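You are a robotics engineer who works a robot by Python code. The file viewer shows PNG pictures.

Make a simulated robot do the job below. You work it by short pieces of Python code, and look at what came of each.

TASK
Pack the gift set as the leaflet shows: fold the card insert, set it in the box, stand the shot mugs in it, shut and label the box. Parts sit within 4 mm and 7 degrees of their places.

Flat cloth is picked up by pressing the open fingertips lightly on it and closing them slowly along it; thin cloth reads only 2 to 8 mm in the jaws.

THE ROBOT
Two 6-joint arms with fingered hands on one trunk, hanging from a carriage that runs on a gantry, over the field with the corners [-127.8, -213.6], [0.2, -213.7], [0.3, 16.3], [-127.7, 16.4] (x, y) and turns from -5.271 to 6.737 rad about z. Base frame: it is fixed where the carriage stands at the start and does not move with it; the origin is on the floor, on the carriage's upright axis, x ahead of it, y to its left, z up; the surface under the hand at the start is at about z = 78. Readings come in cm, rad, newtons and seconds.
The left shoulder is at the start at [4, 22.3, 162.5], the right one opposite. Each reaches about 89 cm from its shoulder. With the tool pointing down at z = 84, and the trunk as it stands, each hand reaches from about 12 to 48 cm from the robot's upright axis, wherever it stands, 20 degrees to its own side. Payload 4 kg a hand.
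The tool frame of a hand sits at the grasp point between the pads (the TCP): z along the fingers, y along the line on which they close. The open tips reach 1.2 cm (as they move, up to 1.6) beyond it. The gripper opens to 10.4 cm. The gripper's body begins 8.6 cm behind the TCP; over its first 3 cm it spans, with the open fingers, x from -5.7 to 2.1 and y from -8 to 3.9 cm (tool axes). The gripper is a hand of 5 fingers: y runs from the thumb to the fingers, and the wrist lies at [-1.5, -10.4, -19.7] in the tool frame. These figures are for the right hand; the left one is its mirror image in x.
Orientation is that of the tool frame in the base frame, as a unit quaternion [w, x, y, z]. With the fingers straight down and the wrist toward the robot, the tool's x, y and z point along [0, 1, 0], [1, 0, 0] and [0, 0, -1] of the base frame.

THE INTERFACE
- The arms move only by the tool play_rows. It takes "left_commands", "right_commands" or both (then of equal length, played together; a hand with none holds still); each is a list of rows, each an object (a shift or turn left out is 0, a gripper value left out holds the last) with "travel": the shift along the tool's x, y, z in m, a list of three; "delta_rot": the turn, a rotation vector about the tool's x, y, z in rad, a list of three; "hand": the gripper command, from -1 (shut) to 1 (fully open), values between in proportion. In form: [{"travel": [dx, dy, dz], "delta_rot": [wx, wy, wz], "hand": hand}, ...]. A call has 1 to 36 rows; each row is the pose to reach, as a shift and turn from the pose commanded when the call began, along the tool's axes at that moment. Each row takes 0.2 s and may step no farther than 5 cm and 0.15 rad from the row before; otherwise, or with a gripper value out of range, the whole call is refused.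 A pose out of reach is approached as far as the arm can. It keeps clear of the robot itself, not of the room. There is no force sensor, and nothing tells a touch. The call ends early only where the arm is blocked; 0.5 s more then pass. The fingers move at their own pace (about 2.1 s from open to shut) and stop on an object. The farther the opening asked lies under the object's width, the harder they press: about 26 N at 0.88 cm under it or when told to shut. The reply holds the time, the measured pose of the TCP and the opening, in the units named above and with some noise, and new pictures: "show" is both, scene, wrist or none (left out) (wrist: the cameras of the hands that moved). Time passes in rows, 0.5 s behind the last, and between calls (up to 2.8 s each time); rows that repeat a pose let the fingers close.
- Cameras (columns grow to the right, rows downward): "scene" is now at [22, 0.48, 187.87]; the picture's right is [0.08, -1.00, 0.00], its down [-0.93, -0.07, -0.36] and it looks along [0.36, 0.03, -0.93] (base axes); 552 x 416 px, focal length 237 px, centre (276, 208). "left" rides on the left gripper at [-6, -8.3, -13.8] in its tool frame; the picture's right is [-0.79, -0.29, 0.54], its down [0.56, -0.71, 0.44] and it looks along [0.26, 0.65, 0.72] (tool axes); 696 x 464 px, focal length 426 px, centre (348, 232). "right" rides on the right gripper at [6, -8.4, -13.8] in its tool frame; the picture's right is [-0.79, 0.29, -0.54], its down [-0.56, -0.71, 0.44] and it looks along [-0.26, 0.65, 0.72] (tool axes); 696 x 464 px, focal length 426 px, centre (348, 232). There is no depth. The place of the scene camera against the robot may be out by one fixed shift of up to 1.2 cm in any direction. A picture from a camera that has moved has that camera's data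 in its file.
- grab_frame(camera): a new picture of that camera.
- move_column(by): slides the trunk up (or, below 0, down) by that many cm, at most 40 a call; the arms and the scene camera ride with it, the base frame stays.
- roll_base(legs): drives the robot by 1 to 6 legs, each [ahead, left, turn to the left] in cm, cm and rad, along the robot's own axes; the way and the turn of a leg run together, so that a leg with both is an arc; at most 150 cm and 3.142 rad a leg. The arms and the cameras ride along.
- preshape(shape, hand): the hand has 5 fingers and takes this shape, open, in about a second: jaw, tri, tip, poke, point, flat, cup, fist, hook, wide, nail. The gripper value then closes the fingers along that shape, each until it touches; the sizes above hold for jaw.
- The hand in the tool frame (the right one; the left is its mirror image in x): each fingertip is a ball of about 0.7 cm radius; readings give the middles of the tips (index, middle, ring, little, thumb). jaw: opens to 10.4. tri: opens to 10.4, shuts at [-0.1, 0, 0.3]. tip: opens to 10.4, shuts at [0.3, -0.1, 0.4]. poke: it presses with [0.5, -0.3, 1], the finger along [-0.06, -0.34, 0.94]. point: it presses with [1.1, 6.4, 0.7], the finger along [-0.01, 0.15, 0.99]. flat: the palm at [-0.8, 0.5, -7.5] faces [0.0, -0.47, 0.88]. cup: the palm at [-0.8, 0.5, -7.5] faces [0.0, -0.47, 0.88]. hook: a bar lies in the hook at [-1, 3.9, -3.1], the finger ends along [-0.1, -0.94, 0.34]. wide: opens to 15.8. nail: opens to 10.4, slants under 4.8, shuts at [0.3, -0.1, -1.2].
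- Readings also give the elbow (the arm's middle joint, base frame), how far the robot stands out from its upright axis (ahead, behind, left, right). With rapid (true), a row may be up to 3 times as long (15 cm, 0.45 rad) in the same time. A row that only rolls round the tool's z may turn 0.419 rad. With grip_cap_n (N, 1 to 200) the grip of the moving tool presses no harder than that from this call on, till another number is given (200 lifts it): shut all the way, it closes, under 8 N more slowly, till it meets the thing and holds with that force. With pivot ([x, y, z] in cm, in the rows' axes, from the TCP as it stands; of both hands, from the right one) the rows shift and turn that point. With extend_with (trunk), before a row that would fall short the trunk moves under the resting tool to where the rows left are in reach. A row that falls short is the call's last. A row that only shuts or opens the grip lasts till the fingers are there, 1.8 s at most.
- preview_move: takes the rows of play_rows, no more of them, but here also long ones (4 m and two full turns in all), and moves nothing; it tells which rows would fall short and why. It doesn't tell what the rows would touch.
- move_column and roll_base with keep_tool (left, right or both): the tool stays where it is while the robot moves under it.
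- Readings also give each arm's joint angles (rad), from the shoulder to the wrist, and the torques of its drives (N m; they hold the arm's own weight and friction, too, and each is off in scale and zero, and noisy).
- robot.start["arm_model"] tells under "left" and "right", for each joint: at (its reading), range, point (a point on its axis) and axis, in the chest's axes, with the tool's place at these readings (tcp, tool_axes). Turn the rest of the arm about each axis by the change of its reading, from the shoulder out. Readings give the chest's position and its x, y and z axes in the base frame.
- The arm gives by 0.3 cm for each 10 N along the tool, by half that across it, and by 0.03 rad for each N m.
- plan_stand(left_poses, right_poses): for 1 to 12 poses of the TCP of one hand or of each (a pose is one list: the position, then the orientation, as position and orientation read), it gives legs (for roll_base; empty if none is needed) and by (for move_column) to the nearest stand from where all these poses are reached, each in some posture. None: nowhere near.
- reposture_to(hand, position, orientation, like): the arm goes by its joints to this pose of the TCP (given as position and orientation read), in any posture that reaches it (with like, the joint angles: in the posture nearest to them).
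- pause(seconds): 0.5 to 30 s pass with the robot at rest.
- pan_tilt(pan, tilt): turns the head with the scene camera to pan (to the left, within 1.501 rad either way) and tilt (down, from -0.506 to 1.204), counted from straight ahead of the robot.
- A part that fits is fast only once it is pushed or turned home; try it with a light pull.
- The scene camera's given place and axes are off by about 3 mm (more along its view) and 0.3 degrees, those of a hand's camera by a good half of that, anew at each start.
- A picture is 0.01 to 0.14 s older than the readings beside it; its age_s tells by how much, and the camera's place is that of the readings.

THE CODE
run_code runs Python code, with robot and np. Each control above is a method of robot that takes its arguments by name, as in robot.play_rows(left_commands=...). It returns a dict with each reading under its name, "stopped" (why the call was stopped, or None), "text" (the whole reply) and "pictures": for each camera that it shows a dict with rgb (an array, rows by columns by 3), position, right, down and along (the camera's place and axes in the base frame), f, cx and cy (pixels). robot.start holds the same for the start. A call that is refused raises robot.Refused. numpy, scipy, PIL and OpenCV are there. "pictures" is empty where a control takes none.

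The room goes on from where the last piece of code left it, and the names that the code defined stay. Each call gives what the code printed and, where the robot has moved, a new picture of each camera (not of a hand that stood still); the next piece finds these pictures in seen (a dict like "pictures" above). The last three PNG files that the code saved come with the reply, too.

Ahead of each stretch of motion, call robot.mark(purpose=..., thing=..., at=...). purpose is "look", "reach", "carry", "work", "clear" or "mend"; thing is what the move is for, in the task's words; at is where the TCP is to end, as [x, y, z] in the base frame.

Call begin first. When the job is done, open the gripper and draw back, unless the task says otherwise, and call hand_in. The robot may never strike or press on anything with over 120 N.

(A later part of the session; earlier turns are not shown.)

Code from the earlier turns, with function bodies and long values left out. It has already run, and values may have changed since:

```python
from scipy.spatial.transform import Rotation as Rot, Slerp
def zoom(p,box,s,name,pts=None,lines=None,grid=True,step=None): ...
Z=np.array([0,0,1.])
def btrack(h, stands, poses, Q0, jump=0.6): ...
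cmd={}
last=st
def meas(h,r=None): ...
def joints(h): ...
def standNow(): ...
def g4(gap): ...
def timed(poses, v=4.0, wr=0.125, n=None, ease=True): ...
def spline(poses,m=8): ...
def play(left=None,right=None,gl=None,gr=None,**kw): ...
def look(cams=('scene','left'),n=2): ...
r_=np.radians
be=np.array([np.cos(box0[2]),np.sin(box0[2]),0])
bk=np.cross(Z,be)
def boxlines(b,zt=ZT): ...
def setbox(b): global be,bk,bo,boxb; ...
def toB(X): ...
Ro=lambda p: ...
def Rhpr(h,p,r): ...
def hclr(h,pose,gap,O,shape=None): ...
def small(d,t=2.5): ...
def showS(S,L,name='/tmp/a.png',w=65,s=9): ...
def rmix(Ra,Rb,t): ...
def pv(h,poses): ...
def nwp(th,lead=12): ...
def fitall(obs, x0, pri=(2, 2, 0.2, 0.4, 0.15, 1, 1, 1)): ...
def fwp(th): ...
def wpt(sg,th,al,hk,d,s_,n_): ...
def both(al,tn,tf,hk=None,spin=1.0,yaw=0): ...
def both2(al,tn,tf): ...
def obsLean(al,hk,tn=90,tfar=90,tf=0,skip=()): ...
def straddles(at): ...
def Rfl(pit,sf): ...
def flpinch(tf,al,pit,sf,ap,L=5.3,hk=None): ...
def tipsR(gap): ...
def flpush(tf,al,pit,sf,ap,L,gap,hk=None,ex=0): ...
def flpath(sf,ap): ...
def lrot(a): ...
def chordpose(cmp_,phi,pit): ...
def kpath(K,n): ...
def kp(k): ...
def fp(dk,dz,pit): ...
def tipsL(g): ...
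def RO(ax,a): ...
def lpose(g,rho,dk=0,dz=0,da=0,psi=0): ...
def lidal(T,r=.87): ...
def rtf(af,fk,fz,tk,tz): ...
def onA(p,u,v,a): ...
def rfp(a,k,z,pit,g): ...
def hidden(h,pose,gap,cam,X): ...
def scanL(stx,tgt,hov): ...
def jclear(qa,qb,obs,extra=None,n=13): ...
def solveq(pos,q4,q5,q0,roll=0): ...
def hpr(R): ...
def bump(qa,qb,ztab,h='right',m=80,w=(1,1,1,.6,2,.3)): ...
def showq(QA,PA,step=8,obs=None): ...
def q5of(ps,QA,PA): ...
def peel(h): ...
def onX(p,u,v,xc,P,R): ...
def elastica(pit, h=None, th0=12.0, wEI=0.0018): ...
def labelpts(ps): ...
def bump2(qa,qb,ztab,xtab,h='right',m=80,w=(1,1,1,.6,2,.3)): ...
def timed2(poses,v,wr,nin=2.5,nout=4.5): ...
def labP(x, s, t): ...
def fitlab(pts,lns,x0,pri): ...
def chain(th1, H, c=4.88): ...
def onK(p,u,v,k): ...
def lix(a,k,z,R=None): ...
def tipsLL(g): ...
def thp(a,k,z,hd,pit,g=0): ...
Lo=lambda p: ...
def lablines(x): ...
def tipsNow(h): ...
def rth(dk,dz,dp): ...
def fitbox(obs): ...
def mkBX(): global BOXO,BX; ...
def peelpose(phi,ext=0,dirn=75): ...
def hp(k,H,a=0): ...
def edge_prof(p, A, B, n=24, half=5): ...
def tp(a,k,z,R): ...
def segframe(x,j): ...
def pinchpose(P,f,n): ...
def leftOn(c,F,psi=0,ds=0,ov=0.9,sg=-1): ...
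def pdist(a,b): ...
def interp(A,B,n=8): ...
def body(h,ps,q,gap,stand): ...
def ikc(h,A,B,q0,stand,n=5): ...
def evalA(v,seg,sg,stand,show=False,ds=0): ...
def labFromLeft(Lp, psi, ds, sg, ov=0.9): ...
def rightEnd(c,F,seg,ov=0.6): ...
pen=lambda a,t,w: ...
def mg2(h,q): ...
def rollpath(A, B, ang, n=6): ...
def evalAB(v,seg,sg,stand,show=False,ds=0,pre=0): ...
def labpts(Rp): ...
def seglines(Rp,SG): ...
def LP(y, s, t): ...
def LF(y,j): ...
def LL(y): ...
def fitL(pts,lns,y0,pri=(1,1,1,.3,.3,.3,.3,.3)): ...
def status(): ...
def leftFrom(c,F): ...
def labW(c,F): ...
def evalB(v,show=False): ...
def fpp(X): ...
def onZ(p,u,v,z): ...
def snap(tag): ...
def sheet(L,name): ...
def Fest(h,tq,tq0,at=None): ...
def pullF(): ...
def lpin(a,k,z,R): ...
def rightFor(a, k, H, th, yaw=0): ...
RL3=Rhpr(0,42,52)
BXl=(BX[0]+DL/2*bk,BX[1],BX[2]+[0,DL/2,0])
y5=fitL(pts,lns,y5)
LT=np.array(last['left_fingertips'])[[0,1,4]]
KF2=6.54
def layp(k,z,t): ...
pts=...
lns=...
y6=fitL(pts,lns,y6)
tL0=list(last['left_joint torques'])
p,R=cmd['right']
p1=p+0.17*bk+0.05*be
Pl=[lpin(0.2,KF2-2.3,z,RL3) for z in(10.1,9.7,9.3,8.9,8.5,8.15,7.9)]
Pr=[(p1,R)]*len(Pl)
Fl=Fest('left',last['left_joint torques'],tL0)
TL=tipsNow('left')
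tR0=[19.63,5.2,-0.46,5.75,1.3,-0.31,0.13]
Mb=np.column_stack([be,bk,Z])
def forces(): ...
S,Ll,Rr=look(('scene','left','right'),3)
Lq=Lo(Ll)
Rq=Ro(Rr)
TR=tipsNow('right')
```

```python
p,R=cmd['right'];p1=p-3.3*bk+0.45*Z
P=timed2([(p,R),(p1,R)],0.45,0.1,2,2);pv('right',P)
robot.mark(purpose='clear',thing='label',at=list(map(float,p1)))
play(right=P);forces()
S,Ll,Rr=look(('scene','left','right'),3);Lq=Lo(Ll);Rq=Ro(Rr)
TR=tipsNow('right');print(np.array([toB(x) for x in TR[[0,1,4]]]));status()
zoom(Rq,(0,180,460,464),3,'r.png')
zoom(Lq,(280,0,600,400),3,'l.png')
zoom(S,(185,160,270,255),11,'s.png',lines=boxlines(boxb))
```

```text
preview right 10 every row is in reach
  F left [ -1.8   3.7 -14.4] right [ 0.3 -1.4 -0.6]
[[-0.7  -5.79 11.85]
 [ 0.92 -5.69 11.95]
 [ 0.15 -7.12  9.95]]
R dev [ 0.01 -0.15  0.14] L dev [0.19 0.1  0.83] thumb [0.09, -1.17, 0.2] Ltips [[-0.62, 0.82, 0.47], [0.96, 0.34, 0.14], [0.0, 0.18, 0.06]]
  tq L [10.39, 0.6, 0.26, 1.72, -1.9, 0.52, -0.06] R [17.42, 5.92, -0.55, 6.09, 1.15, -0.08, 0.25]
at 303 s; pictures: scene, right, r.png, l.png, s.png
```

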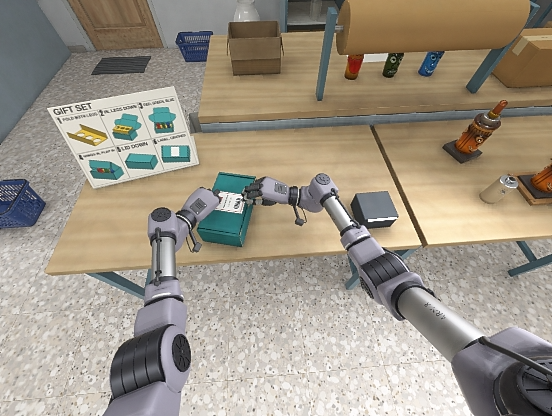

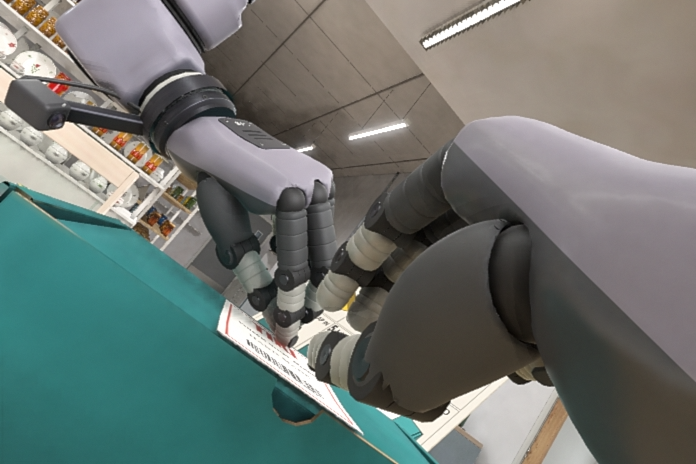

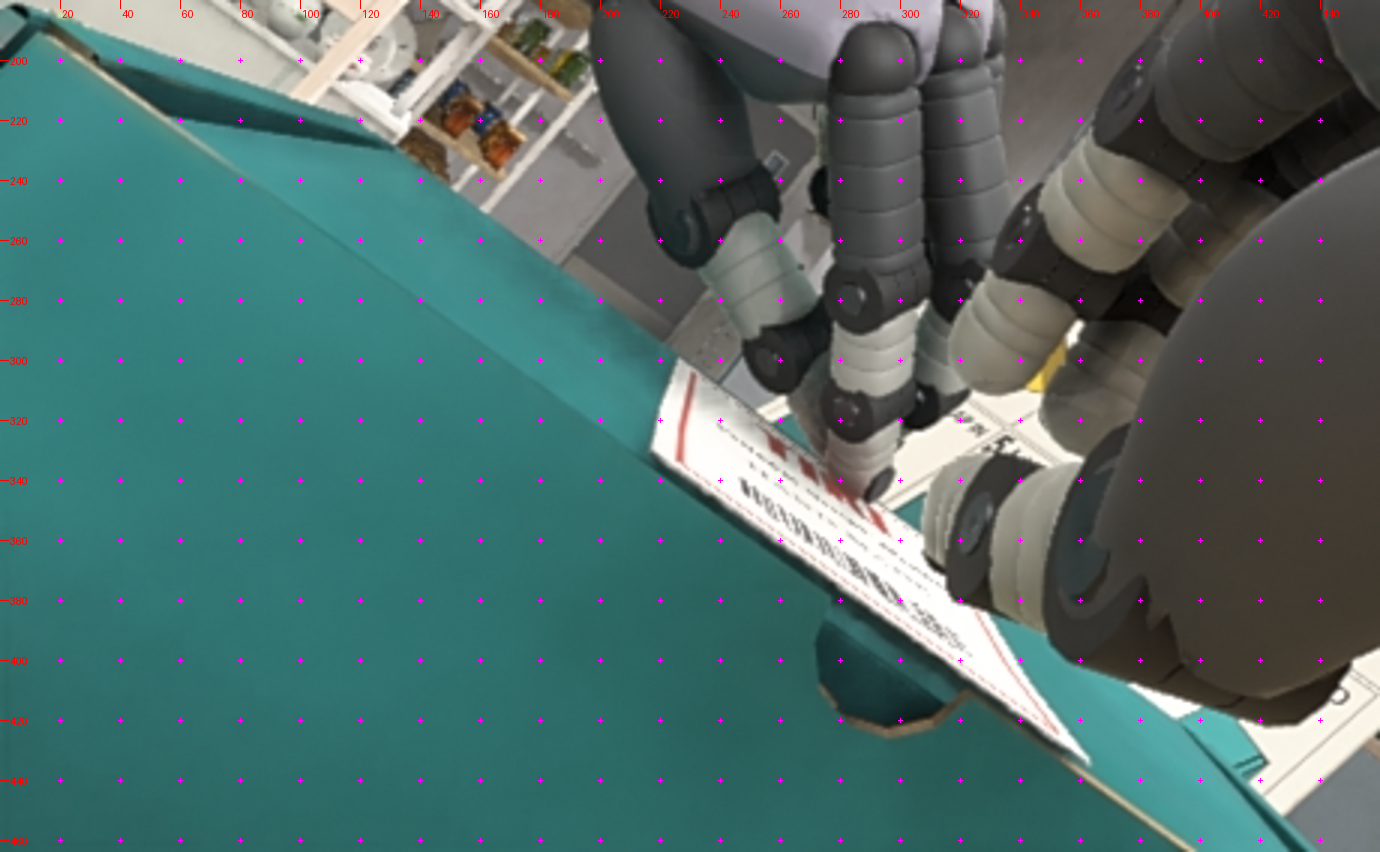

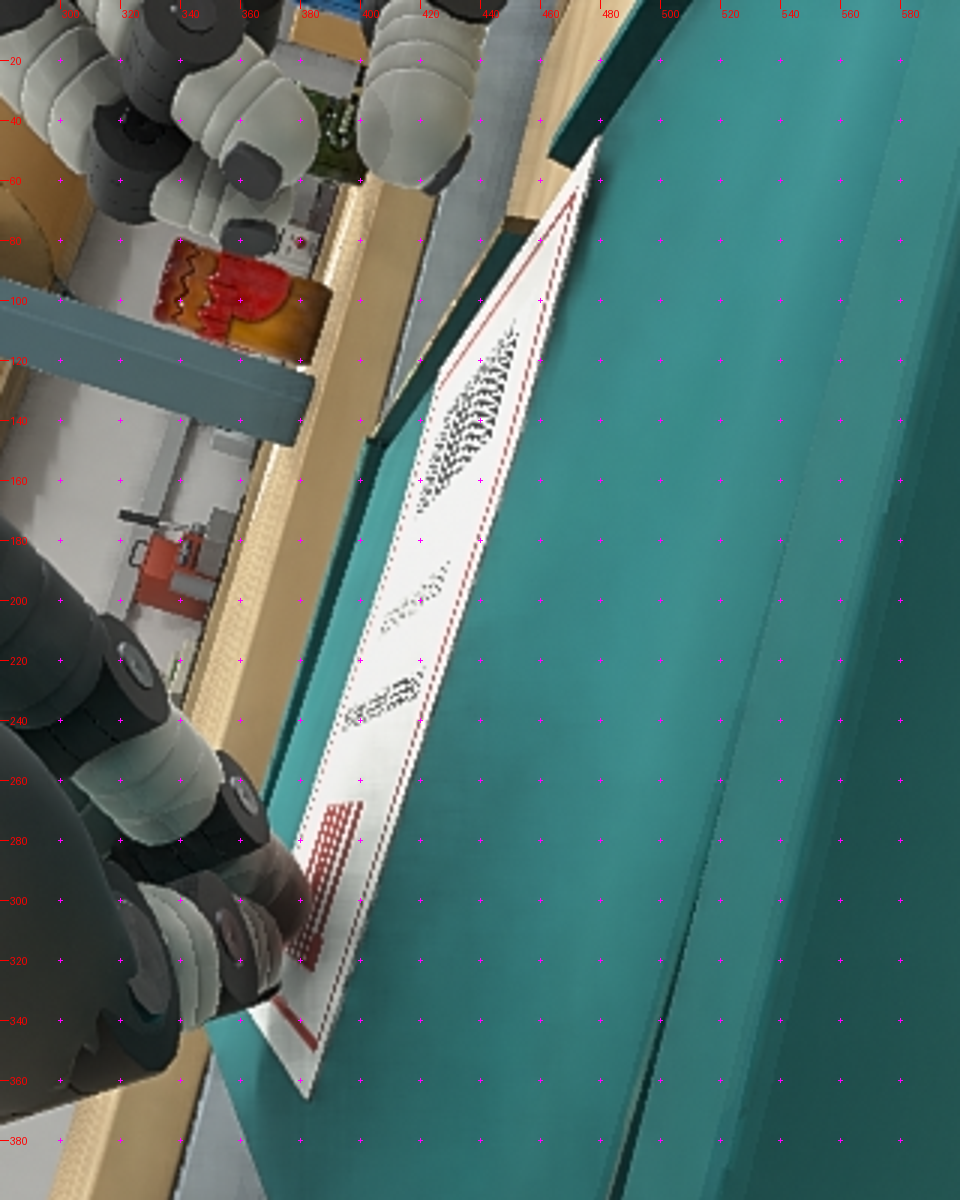

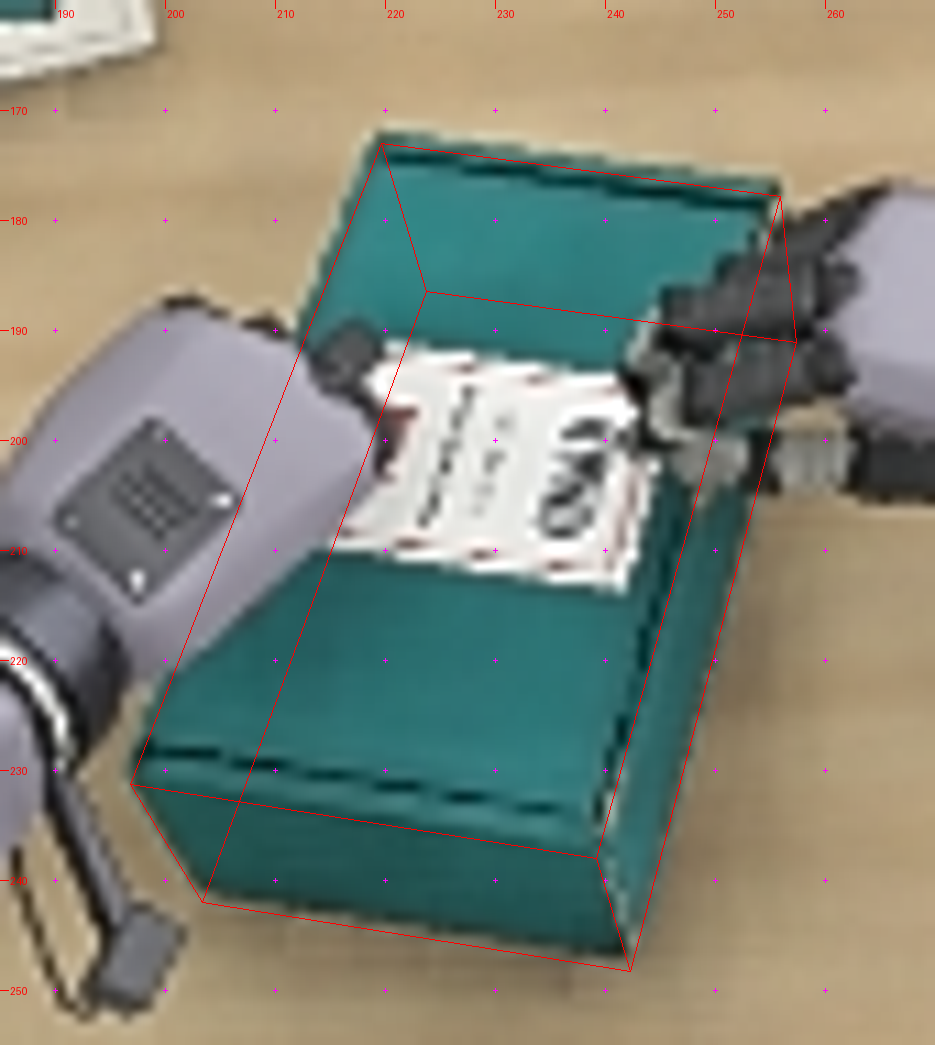

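```python
print('L: far corners',onA(Lq,382.5,366.5,-3.55),onA(Lq,363,337,4.08),'near corners',onA(Lq,480,45,-3.55),onA(Lq,425.5,124,4.08))
print('hinge',onA(Lq,348,340,12.3),onZ(Lq,358,368,8.33),onZ(Lq,369,399,8.33),'front wall far corner',onA(Lq,402,145.5,12.4))
print('R: near corners',onK(Rq,216.5,331.5,-5.3),onK(Rq,364,435,-5.3),'notch',onK(Rq,277,377,-6.85),onK(Rq,324,410,-6.85))
print('S',onZ(S,242,213.8,8.4),onZ(S,222,191,8.33),onZ(S,222,210.6,8.33),'gaps',onZ(S,215,230,8.25),onZ(S,228,174.8,8.25))
qL0=joints('left');qR0=joints('right');L0=cmd['left'];R0=cmd['right'];stand=standNow()
TH=np.array(last['right_fingertips'][4]);A0=0.3;K3,K2,K1=4.15,0.35,-3.45
pl,Rl_=L0
Wl=[L0,(pl+1.6*Z,Rl_),lpin(-1.0,7.2,10.8,RL3),lpin(-3.5,12.0,10.3,RL3)]
Pl=timed2(spline(Wl),1.1,0.1,2.5,3)
p,R=R0;R5=Rhpr(73,50,0);Rm=Slerp([0,1],Rot.from_matrix([R,R5]))(0.4).as_matrix()
Wr=[R0,tp(0,-5.5,11.2,Rm),tp(-1.6,0.5,11.2,R5),tp(A0-2.7,K3,9.9,R5)]
Pr=[R0]*2+timed2(spline(Wr),1.3,0.08,2.5,2.5)+[tp(A0-2.7,K3,z,R5) for z in(9.3,8.8,8.45,8.25)]
n=len(Pr);Pl+=[Pl[-1]]*(n-len(Pl));print(n,len(Pl))
zz=lambda k:8.25-0.017*(K3-k)
ZG=[tp(A0+a,k,zz(k),R5) for a,k in((-2.7,K3),(2.7,K3),(2.7,K2),(-2.7,K2),(-2.7,K1),(2.7,K1))]
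Pz=[]
for a,b in zip(ZG[:-1],ZG[1:]):Pz+=timed([a,b],n=int(round(np.linalg.norm(a[0]-b[0])/1.1)),ease=False)
print(len(Pz))
Ql,fl=btrack('left',[stand],Pl,[qL0],jump=.9);Qr,fr=btrack('right',[stand],Pr+Pz,[qR0],jump=.9);print(fl,fr,Qr[:,0,1].min(),Ql[-1,0])
print([round(pdist(body('left',Pl[min(i,n-1)],Ql[min(i,n-1),0],0,stand),body('right',ps,Qr[i,0],1.2,stand)),1) for i,ps in enumerate(Pr+Pz)])
print([hclr('left',ps,0,{'b':BXl})['b'] for ps in Pl]);pv('left',Pl);pv('right',Pr+Pz[::2])
```

```text
L: far corners [-3.55  5.87  8.28] [4.08 6.06 8.1 ] near corners [-3.55 -5.24  8.09] [ 4.08 -5.21  8.1 ]
hinge [12.3   7.48  7.93] [1.14 7.   8.33] [-3.17  7.02  8.33] front wall far corner [12.4  -6.64  8.18]
R: near corners [-3.45 -5.3   7.98] [ 4.22 -5.3   8.06] notch [-0.72 -6.85  8.15] [ 1.53 -6.85  8.17]
S [-3.74 -5.71  8.4 ] [4.3  3.59 8.33] [-3.6   1.23  8.33] gaps [-10.98   1.34   8.25] [11.96  3.6   8.25]
19 19
21
[-1] [-1] -0.019575796131762954 [ 0.9  -0.15  0.61  1.18 -0.88 -2.07]
[np.float64(5.2), np.float64(5.3), np.float64(5.4), np.float64(5.7), np.float64(5.7), np.float64(5.5), np.float64(5.3), np.float64(5.0), np.float64(4.8), np.float64(4.6), np.float64(4.3), np.float64(3.7), np.float64(2.9), np.float64(2.3), np.float64(2.0), np.float64(2.1), np.float64(2.2), np.float64(2.2), np.float64(2.2), np.float64(2.8), np.float64(3.5), np.float64(4.3), np.float64(5.2), np.float64(6.1), np.float64(6.8), np.float64(7.6), np.float64(8.5), np.float64(7.8), np.float64(7.1), np.float64(6.6), np.float64(6.1), np.float64(5.8), np.float64(7.0), np.float64(8.2), np.float64(9.4), np.float64(9.6), np.float64(10.0), np.float64(10.4), np.float64(10.9), np.float64(11.5)]
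[-1.0, -0.3, 0.6, 1.1, 1.4, 1.6, 1.8, 2.0, 2.4, 2.9, 3.4, 3.7, 3.8, 3.8, 3.8, 3.8, 3.8, 3.8, 3.8]
preview left 19 every row is in reach
preview right 30 every row is in reach
at 303 s; pictures: scene
```

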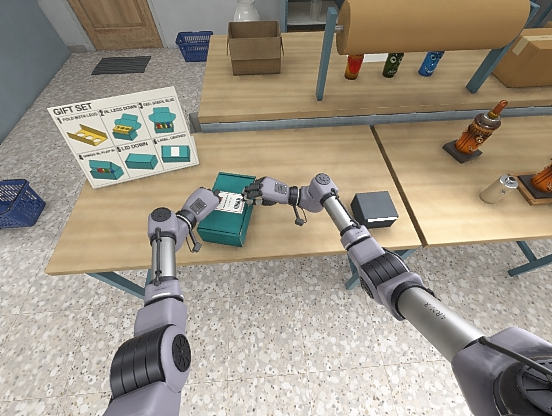

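```python
import inspect
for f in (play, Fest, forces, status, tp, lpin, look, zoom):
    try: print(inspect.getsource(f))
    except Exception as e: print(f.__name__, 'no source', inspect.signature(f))
print(len(Pl),len(Pr),len(Pz))
print(status())
for p in Pr: print(np.round(toB(p[0]),2))
print('left')
for p in Pl: print(np.round(toB(p[0]),2))
print('zig')
for p in Pz: print(np.round(toB(p[0]),2))
```

```text
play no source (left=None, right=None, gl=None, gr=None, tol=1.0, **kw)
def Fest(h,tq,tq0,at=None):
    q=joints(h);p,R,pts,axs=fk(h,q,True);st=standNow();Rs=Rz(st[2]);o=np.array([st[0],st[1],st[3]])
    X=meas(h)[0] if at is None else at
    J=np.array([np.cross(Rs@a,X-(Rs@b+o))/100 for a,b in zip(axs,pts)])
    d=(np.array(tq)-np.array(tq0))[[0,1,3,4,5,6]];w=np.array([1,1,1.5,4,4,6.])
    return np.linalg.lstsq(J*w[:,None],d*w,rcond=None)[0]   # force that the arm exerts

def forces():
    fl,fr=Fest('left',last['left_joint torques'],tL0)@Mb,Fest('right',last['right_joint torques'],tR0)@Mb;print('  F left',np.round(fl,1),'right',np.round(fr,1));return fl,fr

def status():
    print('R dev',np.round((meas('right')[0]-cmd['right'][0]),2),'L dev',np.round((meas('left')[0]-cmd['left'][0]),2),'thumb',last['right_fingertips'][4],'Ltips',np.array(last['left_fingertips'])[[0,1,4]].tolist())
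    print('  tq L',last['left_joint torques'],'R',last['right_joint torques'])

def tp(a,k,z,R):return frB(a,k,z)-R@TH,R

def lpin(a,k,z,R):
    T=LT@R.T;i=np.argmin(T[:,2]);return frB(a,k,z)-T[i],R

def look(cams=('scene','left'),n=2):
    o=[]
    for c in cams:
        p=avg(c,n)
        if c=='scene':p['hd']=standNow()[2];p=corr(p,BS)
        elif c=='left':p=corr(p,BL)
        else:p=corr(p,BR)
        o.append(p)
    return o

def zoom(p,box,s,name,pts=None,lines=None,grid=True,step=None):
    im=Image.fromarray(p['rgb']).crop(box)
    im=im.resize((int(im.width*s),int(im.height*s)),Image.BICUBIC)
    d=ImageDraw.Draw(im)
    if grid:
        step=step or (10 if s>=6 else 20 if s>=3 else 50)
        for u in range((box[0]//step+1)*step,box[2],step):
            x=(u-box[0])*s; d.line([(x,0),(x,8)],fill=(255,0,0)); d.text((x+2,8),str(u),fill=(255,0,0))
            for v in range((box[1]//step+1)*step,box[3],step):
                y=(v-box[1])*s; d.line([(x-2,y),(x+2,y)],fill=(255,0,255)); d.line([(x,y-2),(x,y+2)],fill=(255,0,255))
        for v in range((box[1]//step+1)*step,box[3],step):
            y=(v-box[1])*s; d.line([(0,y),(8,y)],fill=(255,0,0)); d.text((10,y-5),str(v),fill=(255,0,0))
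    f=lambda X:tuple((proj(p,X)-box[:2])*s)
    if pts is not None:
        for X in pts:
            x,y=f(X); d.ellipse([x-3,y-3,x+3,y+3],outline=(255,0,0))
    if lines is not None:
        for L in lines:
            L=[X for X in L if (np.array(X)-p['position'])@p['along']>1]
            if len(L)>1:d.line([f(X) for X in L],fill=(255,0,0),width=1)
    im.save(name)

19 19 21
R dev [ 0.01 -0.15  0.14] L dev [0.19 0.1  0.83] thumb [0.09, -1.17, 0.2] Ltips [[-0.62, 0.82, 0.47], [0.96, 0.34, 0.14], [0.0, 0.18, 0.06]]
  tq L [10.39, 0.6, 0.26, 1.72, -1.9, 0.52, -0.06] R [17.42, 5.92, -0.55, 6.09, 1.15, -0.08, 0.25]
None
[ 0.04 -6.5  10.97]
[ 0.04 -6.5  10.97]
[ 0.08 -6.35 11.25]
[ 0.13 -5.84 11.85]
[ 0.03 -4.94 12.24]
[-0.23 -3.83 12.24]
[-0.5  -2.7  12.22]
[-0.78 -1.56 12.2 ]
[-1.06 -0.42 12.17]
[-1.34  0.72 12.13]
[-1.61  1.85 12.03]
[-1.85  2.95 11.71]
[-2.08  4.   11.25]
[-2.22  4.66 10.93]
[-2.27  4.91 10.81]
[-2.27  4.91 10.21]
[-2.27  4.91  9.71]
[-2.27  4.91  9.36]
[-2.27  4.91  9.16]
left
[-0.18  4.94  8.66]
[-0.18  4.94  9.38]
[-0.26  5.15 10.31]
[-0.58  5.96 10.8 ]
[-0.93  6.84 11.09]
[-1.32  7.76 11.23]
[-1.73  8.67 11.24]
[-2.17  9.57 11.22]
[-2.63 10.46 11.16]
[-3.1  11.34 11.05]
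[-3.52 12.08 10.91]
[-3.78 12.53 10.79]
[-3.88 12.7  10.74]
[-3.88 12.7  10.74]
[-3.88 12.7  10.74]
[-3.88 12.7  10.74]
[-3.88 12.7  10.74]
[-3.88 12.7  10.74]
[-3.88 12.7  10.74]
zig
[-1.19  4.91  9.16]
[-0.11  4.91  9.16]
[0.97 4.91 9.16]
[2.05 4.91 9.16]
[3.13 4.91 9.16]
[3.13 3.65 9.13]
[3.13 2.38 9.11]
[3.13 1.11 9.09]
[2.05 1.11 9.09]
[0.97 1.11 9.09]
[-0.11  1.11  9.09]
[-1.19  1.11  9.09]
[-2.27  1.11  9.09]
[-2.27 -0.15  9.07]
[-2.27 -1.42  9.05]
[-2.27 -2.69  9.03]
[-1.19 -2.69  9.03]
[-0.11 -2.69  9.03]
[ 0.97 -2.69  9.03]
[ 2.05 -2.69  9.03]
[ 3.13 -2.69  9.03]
at 303 s; pictures: none, as the robot has not moved
```

```python
o=look(('scene','left','right'),2)
zoom(o[0],(120,60,440,330),3,'a.png',grid=False)
zoom(o[1],(0,0,696,464),1.5,'b.png',grid=False)
zoom(o[2],(0,0,696,464),1.5,'c.png',grid=False)
print(TH,LT, R5)
for i in (0,1,2,3,4,5,8,12,14,15,16,17,18):
    print(i,np.round(toB(Pr[i][0]+Pr[i][1]@TH),2),np.round(hpr(Pr[i][1]),1))
```

```text
[ 0.09 -1.17  0.2 ] [[-0.63  0.49  0.44]
 [ 1.02  0.15  0.17]
 [ 0.06  0.07  0.06]] [[-0.96  0.22  0.19]
 [ 0.29  0.73  0.61]
 [ 0.    0.64 -0.77]]
0 [ 0.07 -6.93  9.86] [78. 31. -4.]
1 [ 0.07 -6.93  9.86] [78. 31. -4.]
2 [ 0.1  -6.8  10.15] [77. 32. -4.]
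3 [ 0.13 -6.35 10.77] [77. 35. -3.]
4 [ 0.   -5.51 11.2 ] [76. 38. -2.]
5 [-0.28 -4.47 11.23] [75. 42. -2.]
8 [-1.18 -1.16 11.24] [73. 48. -0.]
12 [-2.21  3.24 10.35] [73. 50.  0.]
14 [-2.4   4.15  9.9 ] [73. 50.  0.]
15 [-2.4   4.15  9.3 ] [73. 50.  0.]
16 [-2.4   4.15  8.8 ] [73. 50.  0.]
17 [-2.4   4.15  8.45] [73. 50.  0.]
18 [-2.4   4.15  8.25] [73. 50.  0.]
at 303 s; pictures: a.png, b.png, c.png
```

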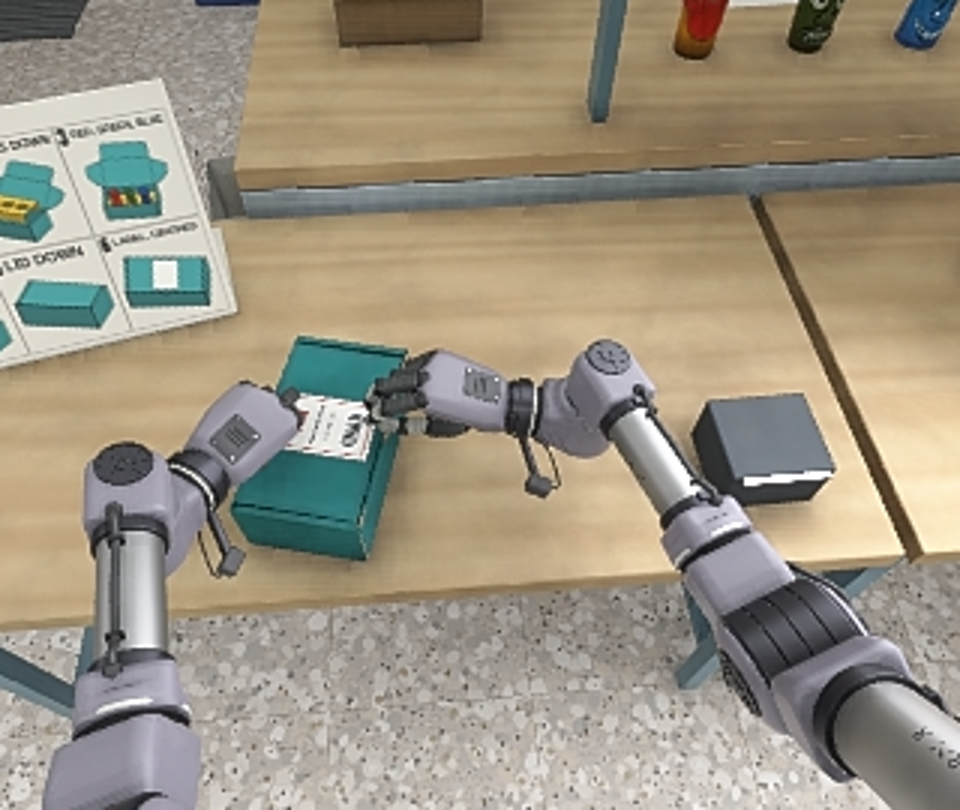

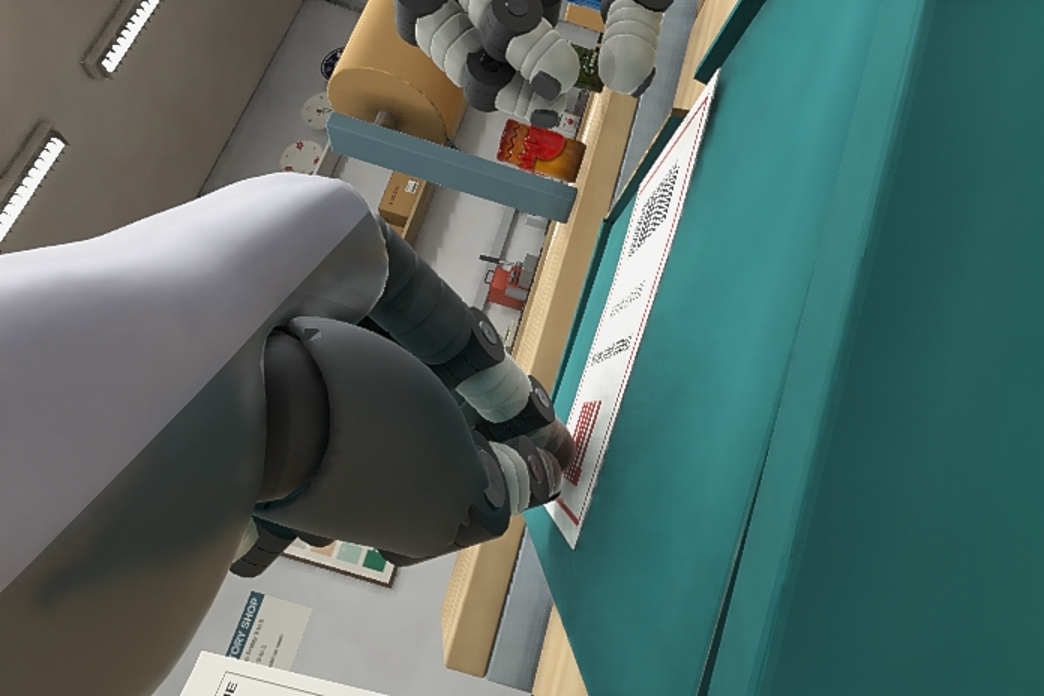

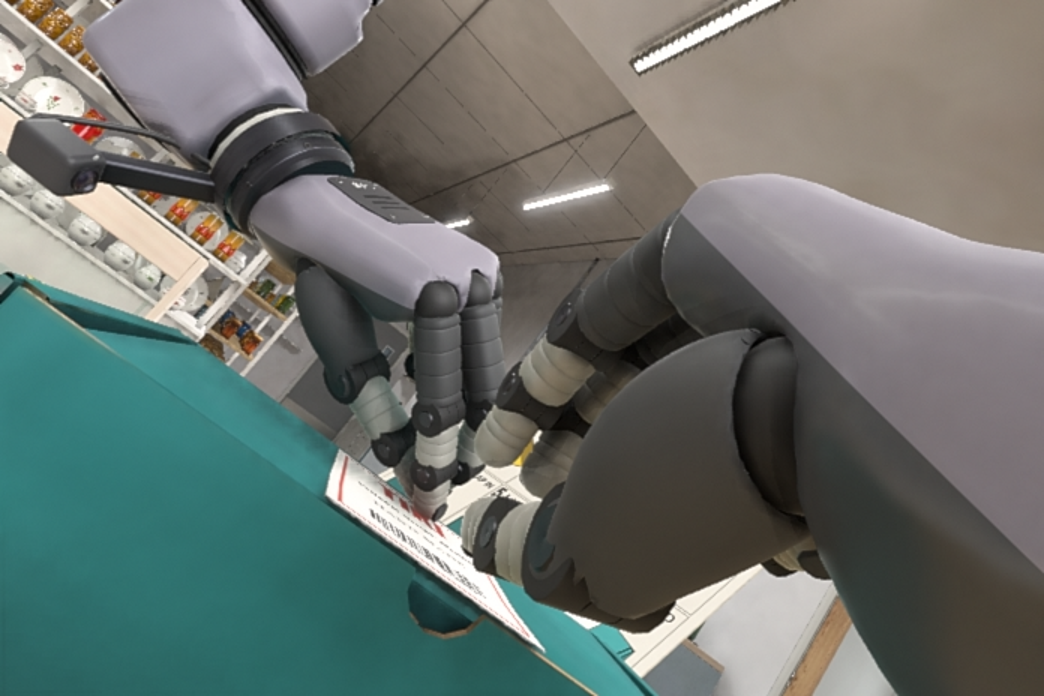

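```python
robot.mark(purpose='reach',thing='label',at=[float(x) for x in Pr[-1][0]])
r=play(left=Pl,right=Pr)
print(last['stopped']);status();forces()
print(np.round(toB(meas('right')[0]+meas('right')[1]@np.array(last['right_fingertips'][4])),2))
o=look(('scene','left','right'),2)
zoom(o[0],(170,140,300,270),6,'a.png',grid=False)
zoom(o[1],(0,0,696,464),1.5,'b.png',grid=False)
zoom(o[2],(0,0,696,464),1.5,'c.png',grid=False)
```

```text
None
R dev [-0.12 -0.3   0.58] L dev [-0.22 -0.11  0.09] thumb [0.07, -0.58, 0.2] Ltips [[-0.62, 0.75, 0.53], [1.02, 0.14, 0.26], [0.0, 0.18, 0.06]]
  tq L [20.67, -2.71, 0.29, 7.96, 0.55, 0.13, 0.03] R [15.35, 1.36, -0.39, 3.38, -0.41, -0.03, 0.01]
  F left [-5.3  0.5  3.3] right [  4.2  10.4 -11.7]
[-2.4   4.27  9.21]
at 310 s; pictures: scene, right, left, a.png, b.png, c.png
```

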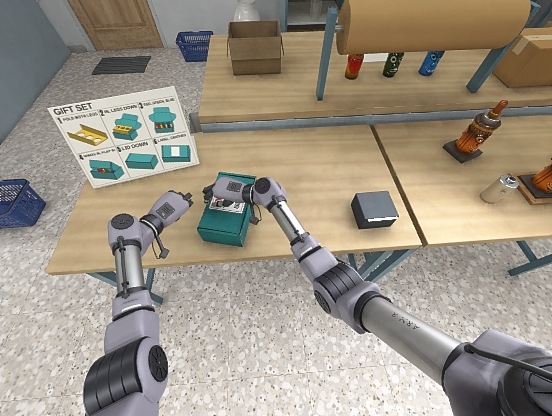

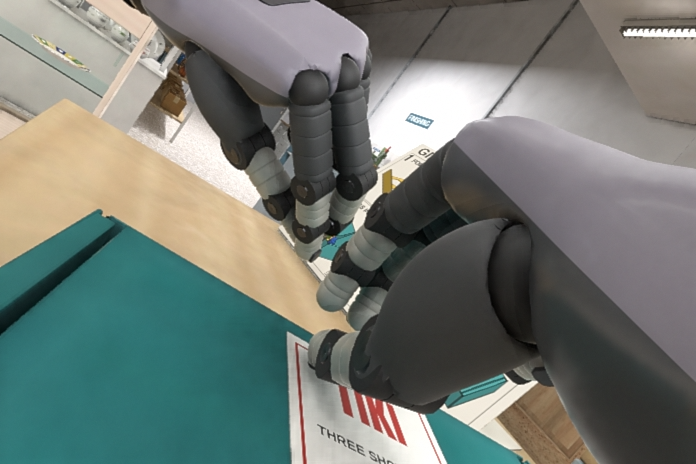

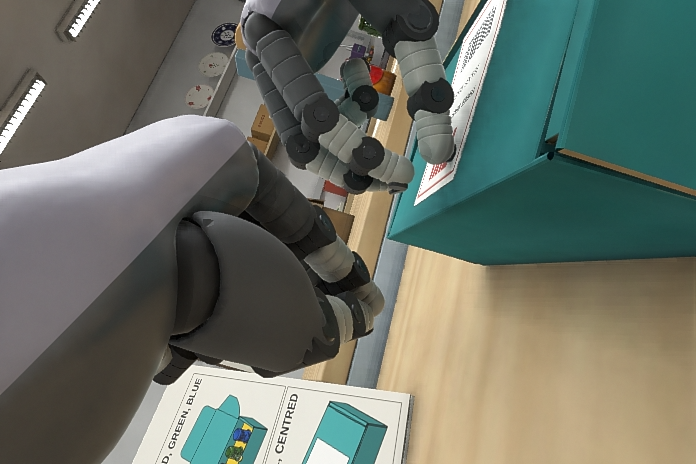

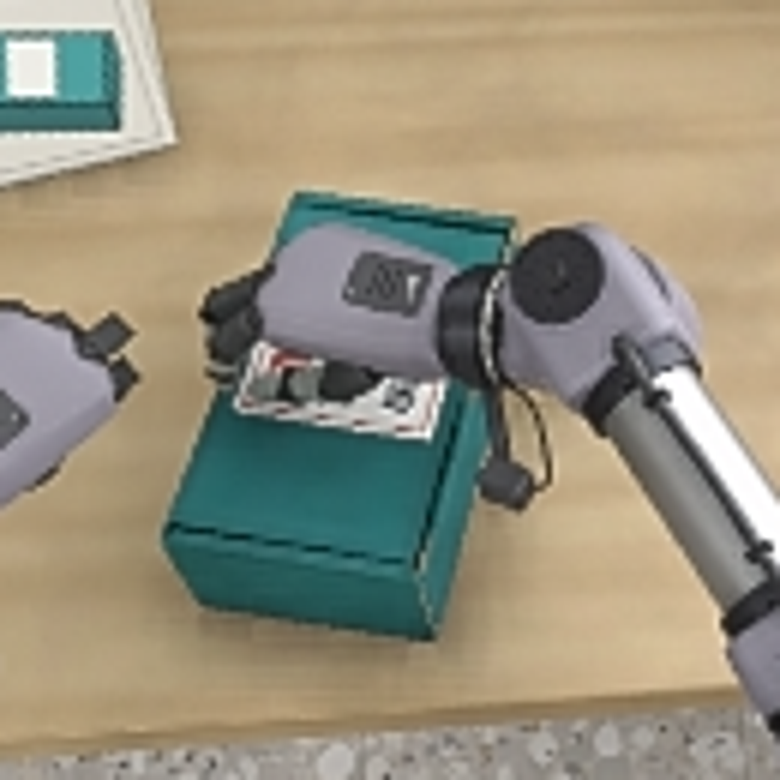

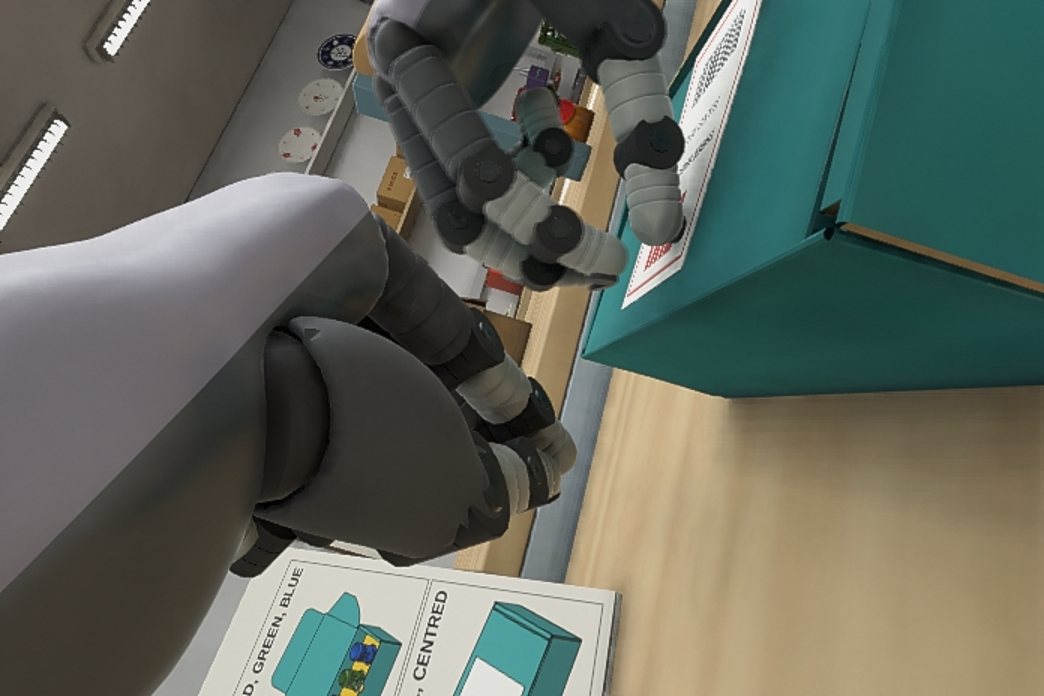

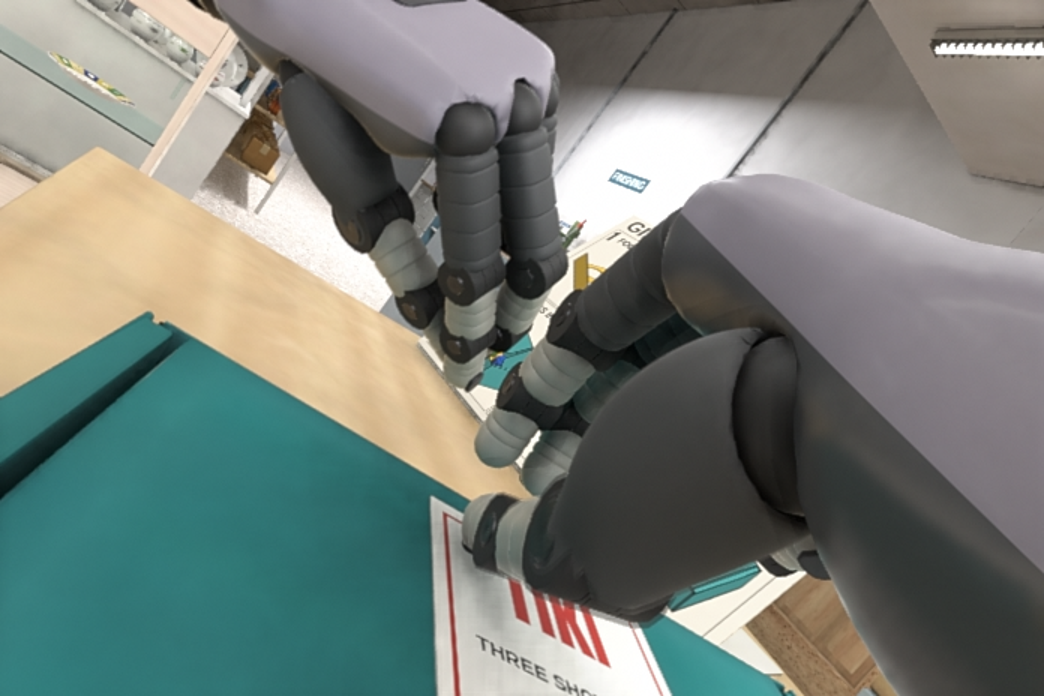

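```python
robot.mark(purpose='work',thing='label',at=[float(x) for x in Pz[-1][0]])
r=play(right=Pz)
print(last['stopped']);status();forces()
print(np.round(toB(meas('right')[0]+meas('right')[1]@np.array(last['right_fingertips'][4])),2))
o=look(('scene','left','right'),2)
zoom(o[0],(170,140,300,270),6,'a.png',grid=False)
zoom(o[1],(0,0,696,464),1.5,'b.png',grid=False)
zoom(o[2],(0,0,696,464),1.5,'c.png',grid=False)
```

```text
None
R dev [-0.11  0.13  0.89] L dev [-0.11  0.14  0.03] thumb [-0.07, -1.23, 0.29] Ltips [[-0.62, 0.75, 0.53], [1.02, 0.14, 0.26], [0.0, 0.18, 0.06]]
  tq L [20.92, -2.84, 0.35, 7.69, 0.56, 0.07, 0.02] R [12.33, 7.48, -0.65, 0.94, -1.91, 0.53, -0.33]
  F left [-5.3  0.3  3.3] right [  8.5   2.9 -15.5]
[ 3.03 -3.34  8.9 ]
at 320 s; pictures: scene, right, a.png, b.png, c.png
```

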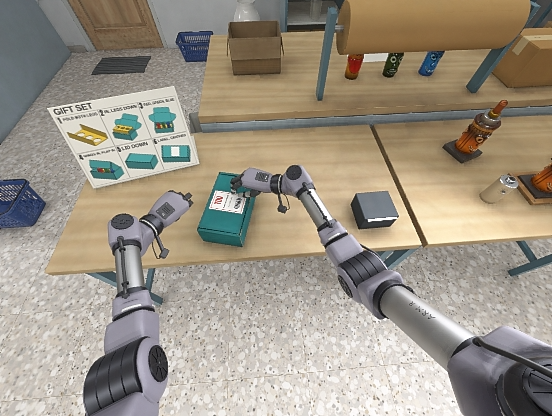

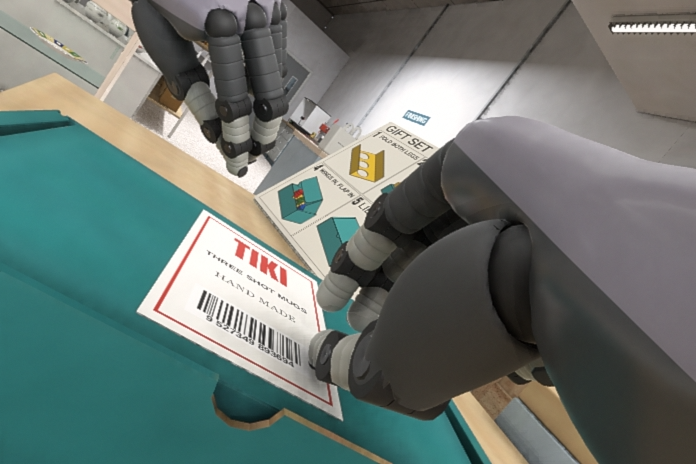

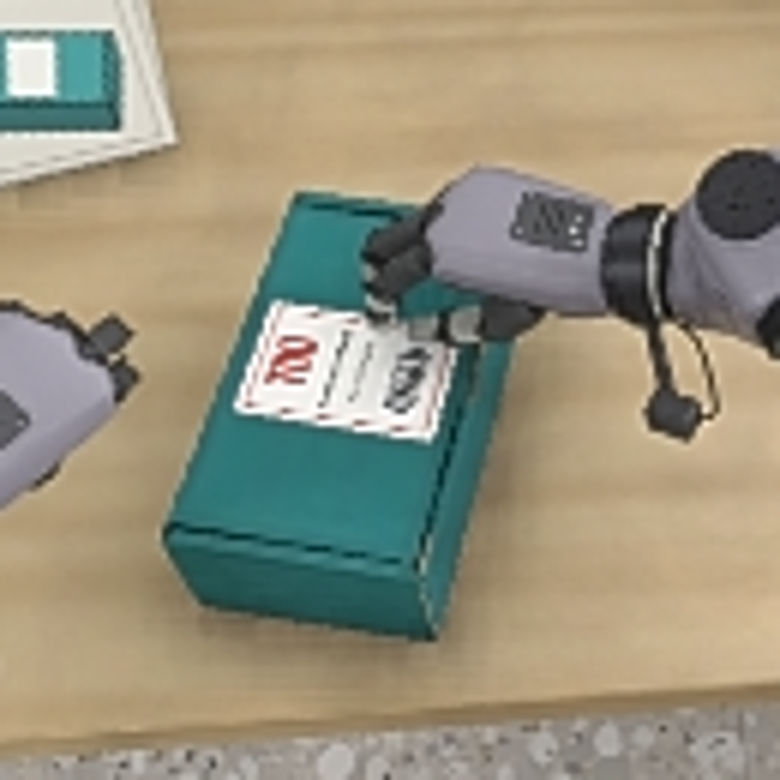

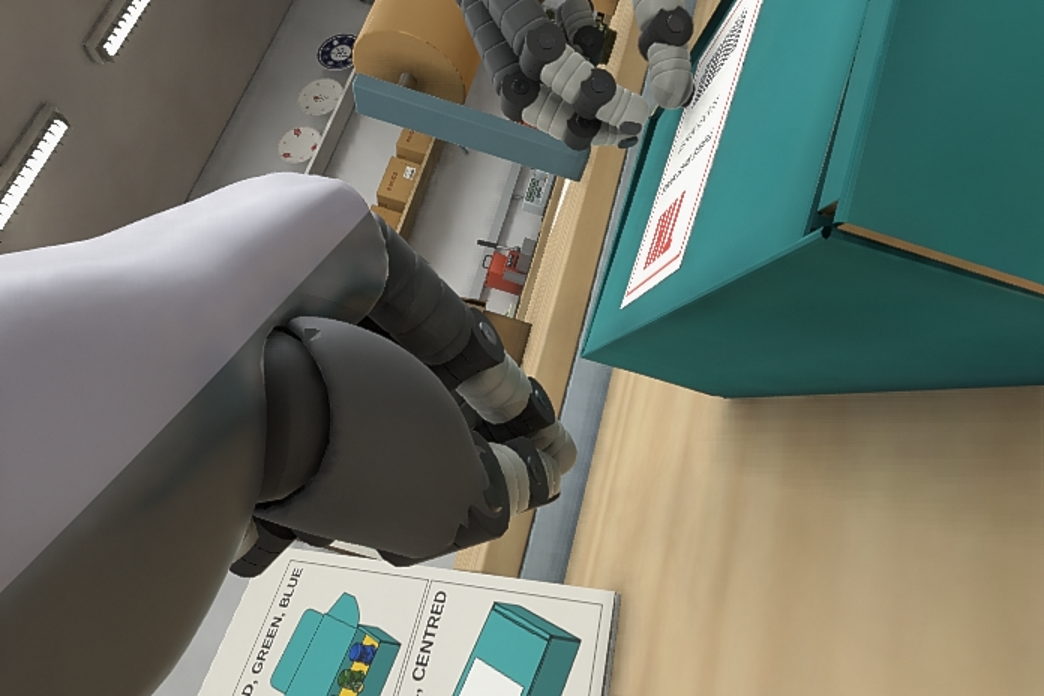

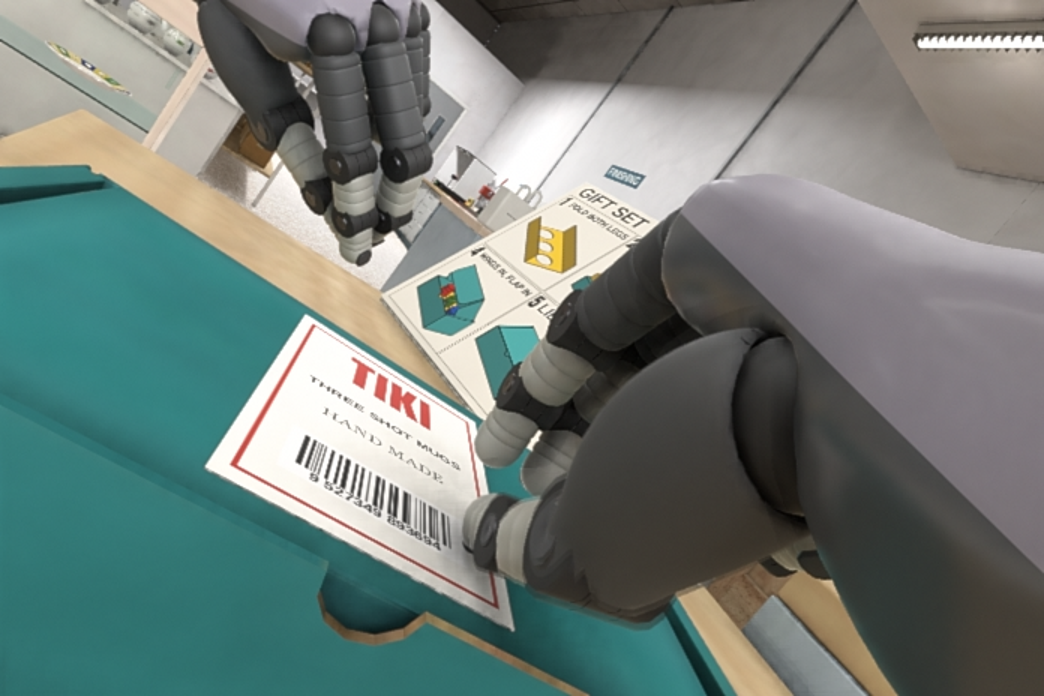

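```python
o=look(('scene','left','right'),4)
oS,oL,oR=o
zoom(oL,(500,100,696,260),6,'a.png',grid=True)
zoom(oL,(370,100,600,290),5,'b.png',grid=True)
zoom(oR,(0,90,380,464),3,'c.png',grid=True)
print(np.round(toB(oL['position']),2),np.round(toB(oR['position']),2))
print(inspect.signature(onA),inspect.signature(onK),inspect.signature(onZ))
```

```text
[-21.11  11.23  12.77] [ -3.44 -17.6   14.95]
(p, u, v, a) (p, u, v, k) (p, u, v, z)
at 327 s; pictures: a.png, b.png, c.png
```

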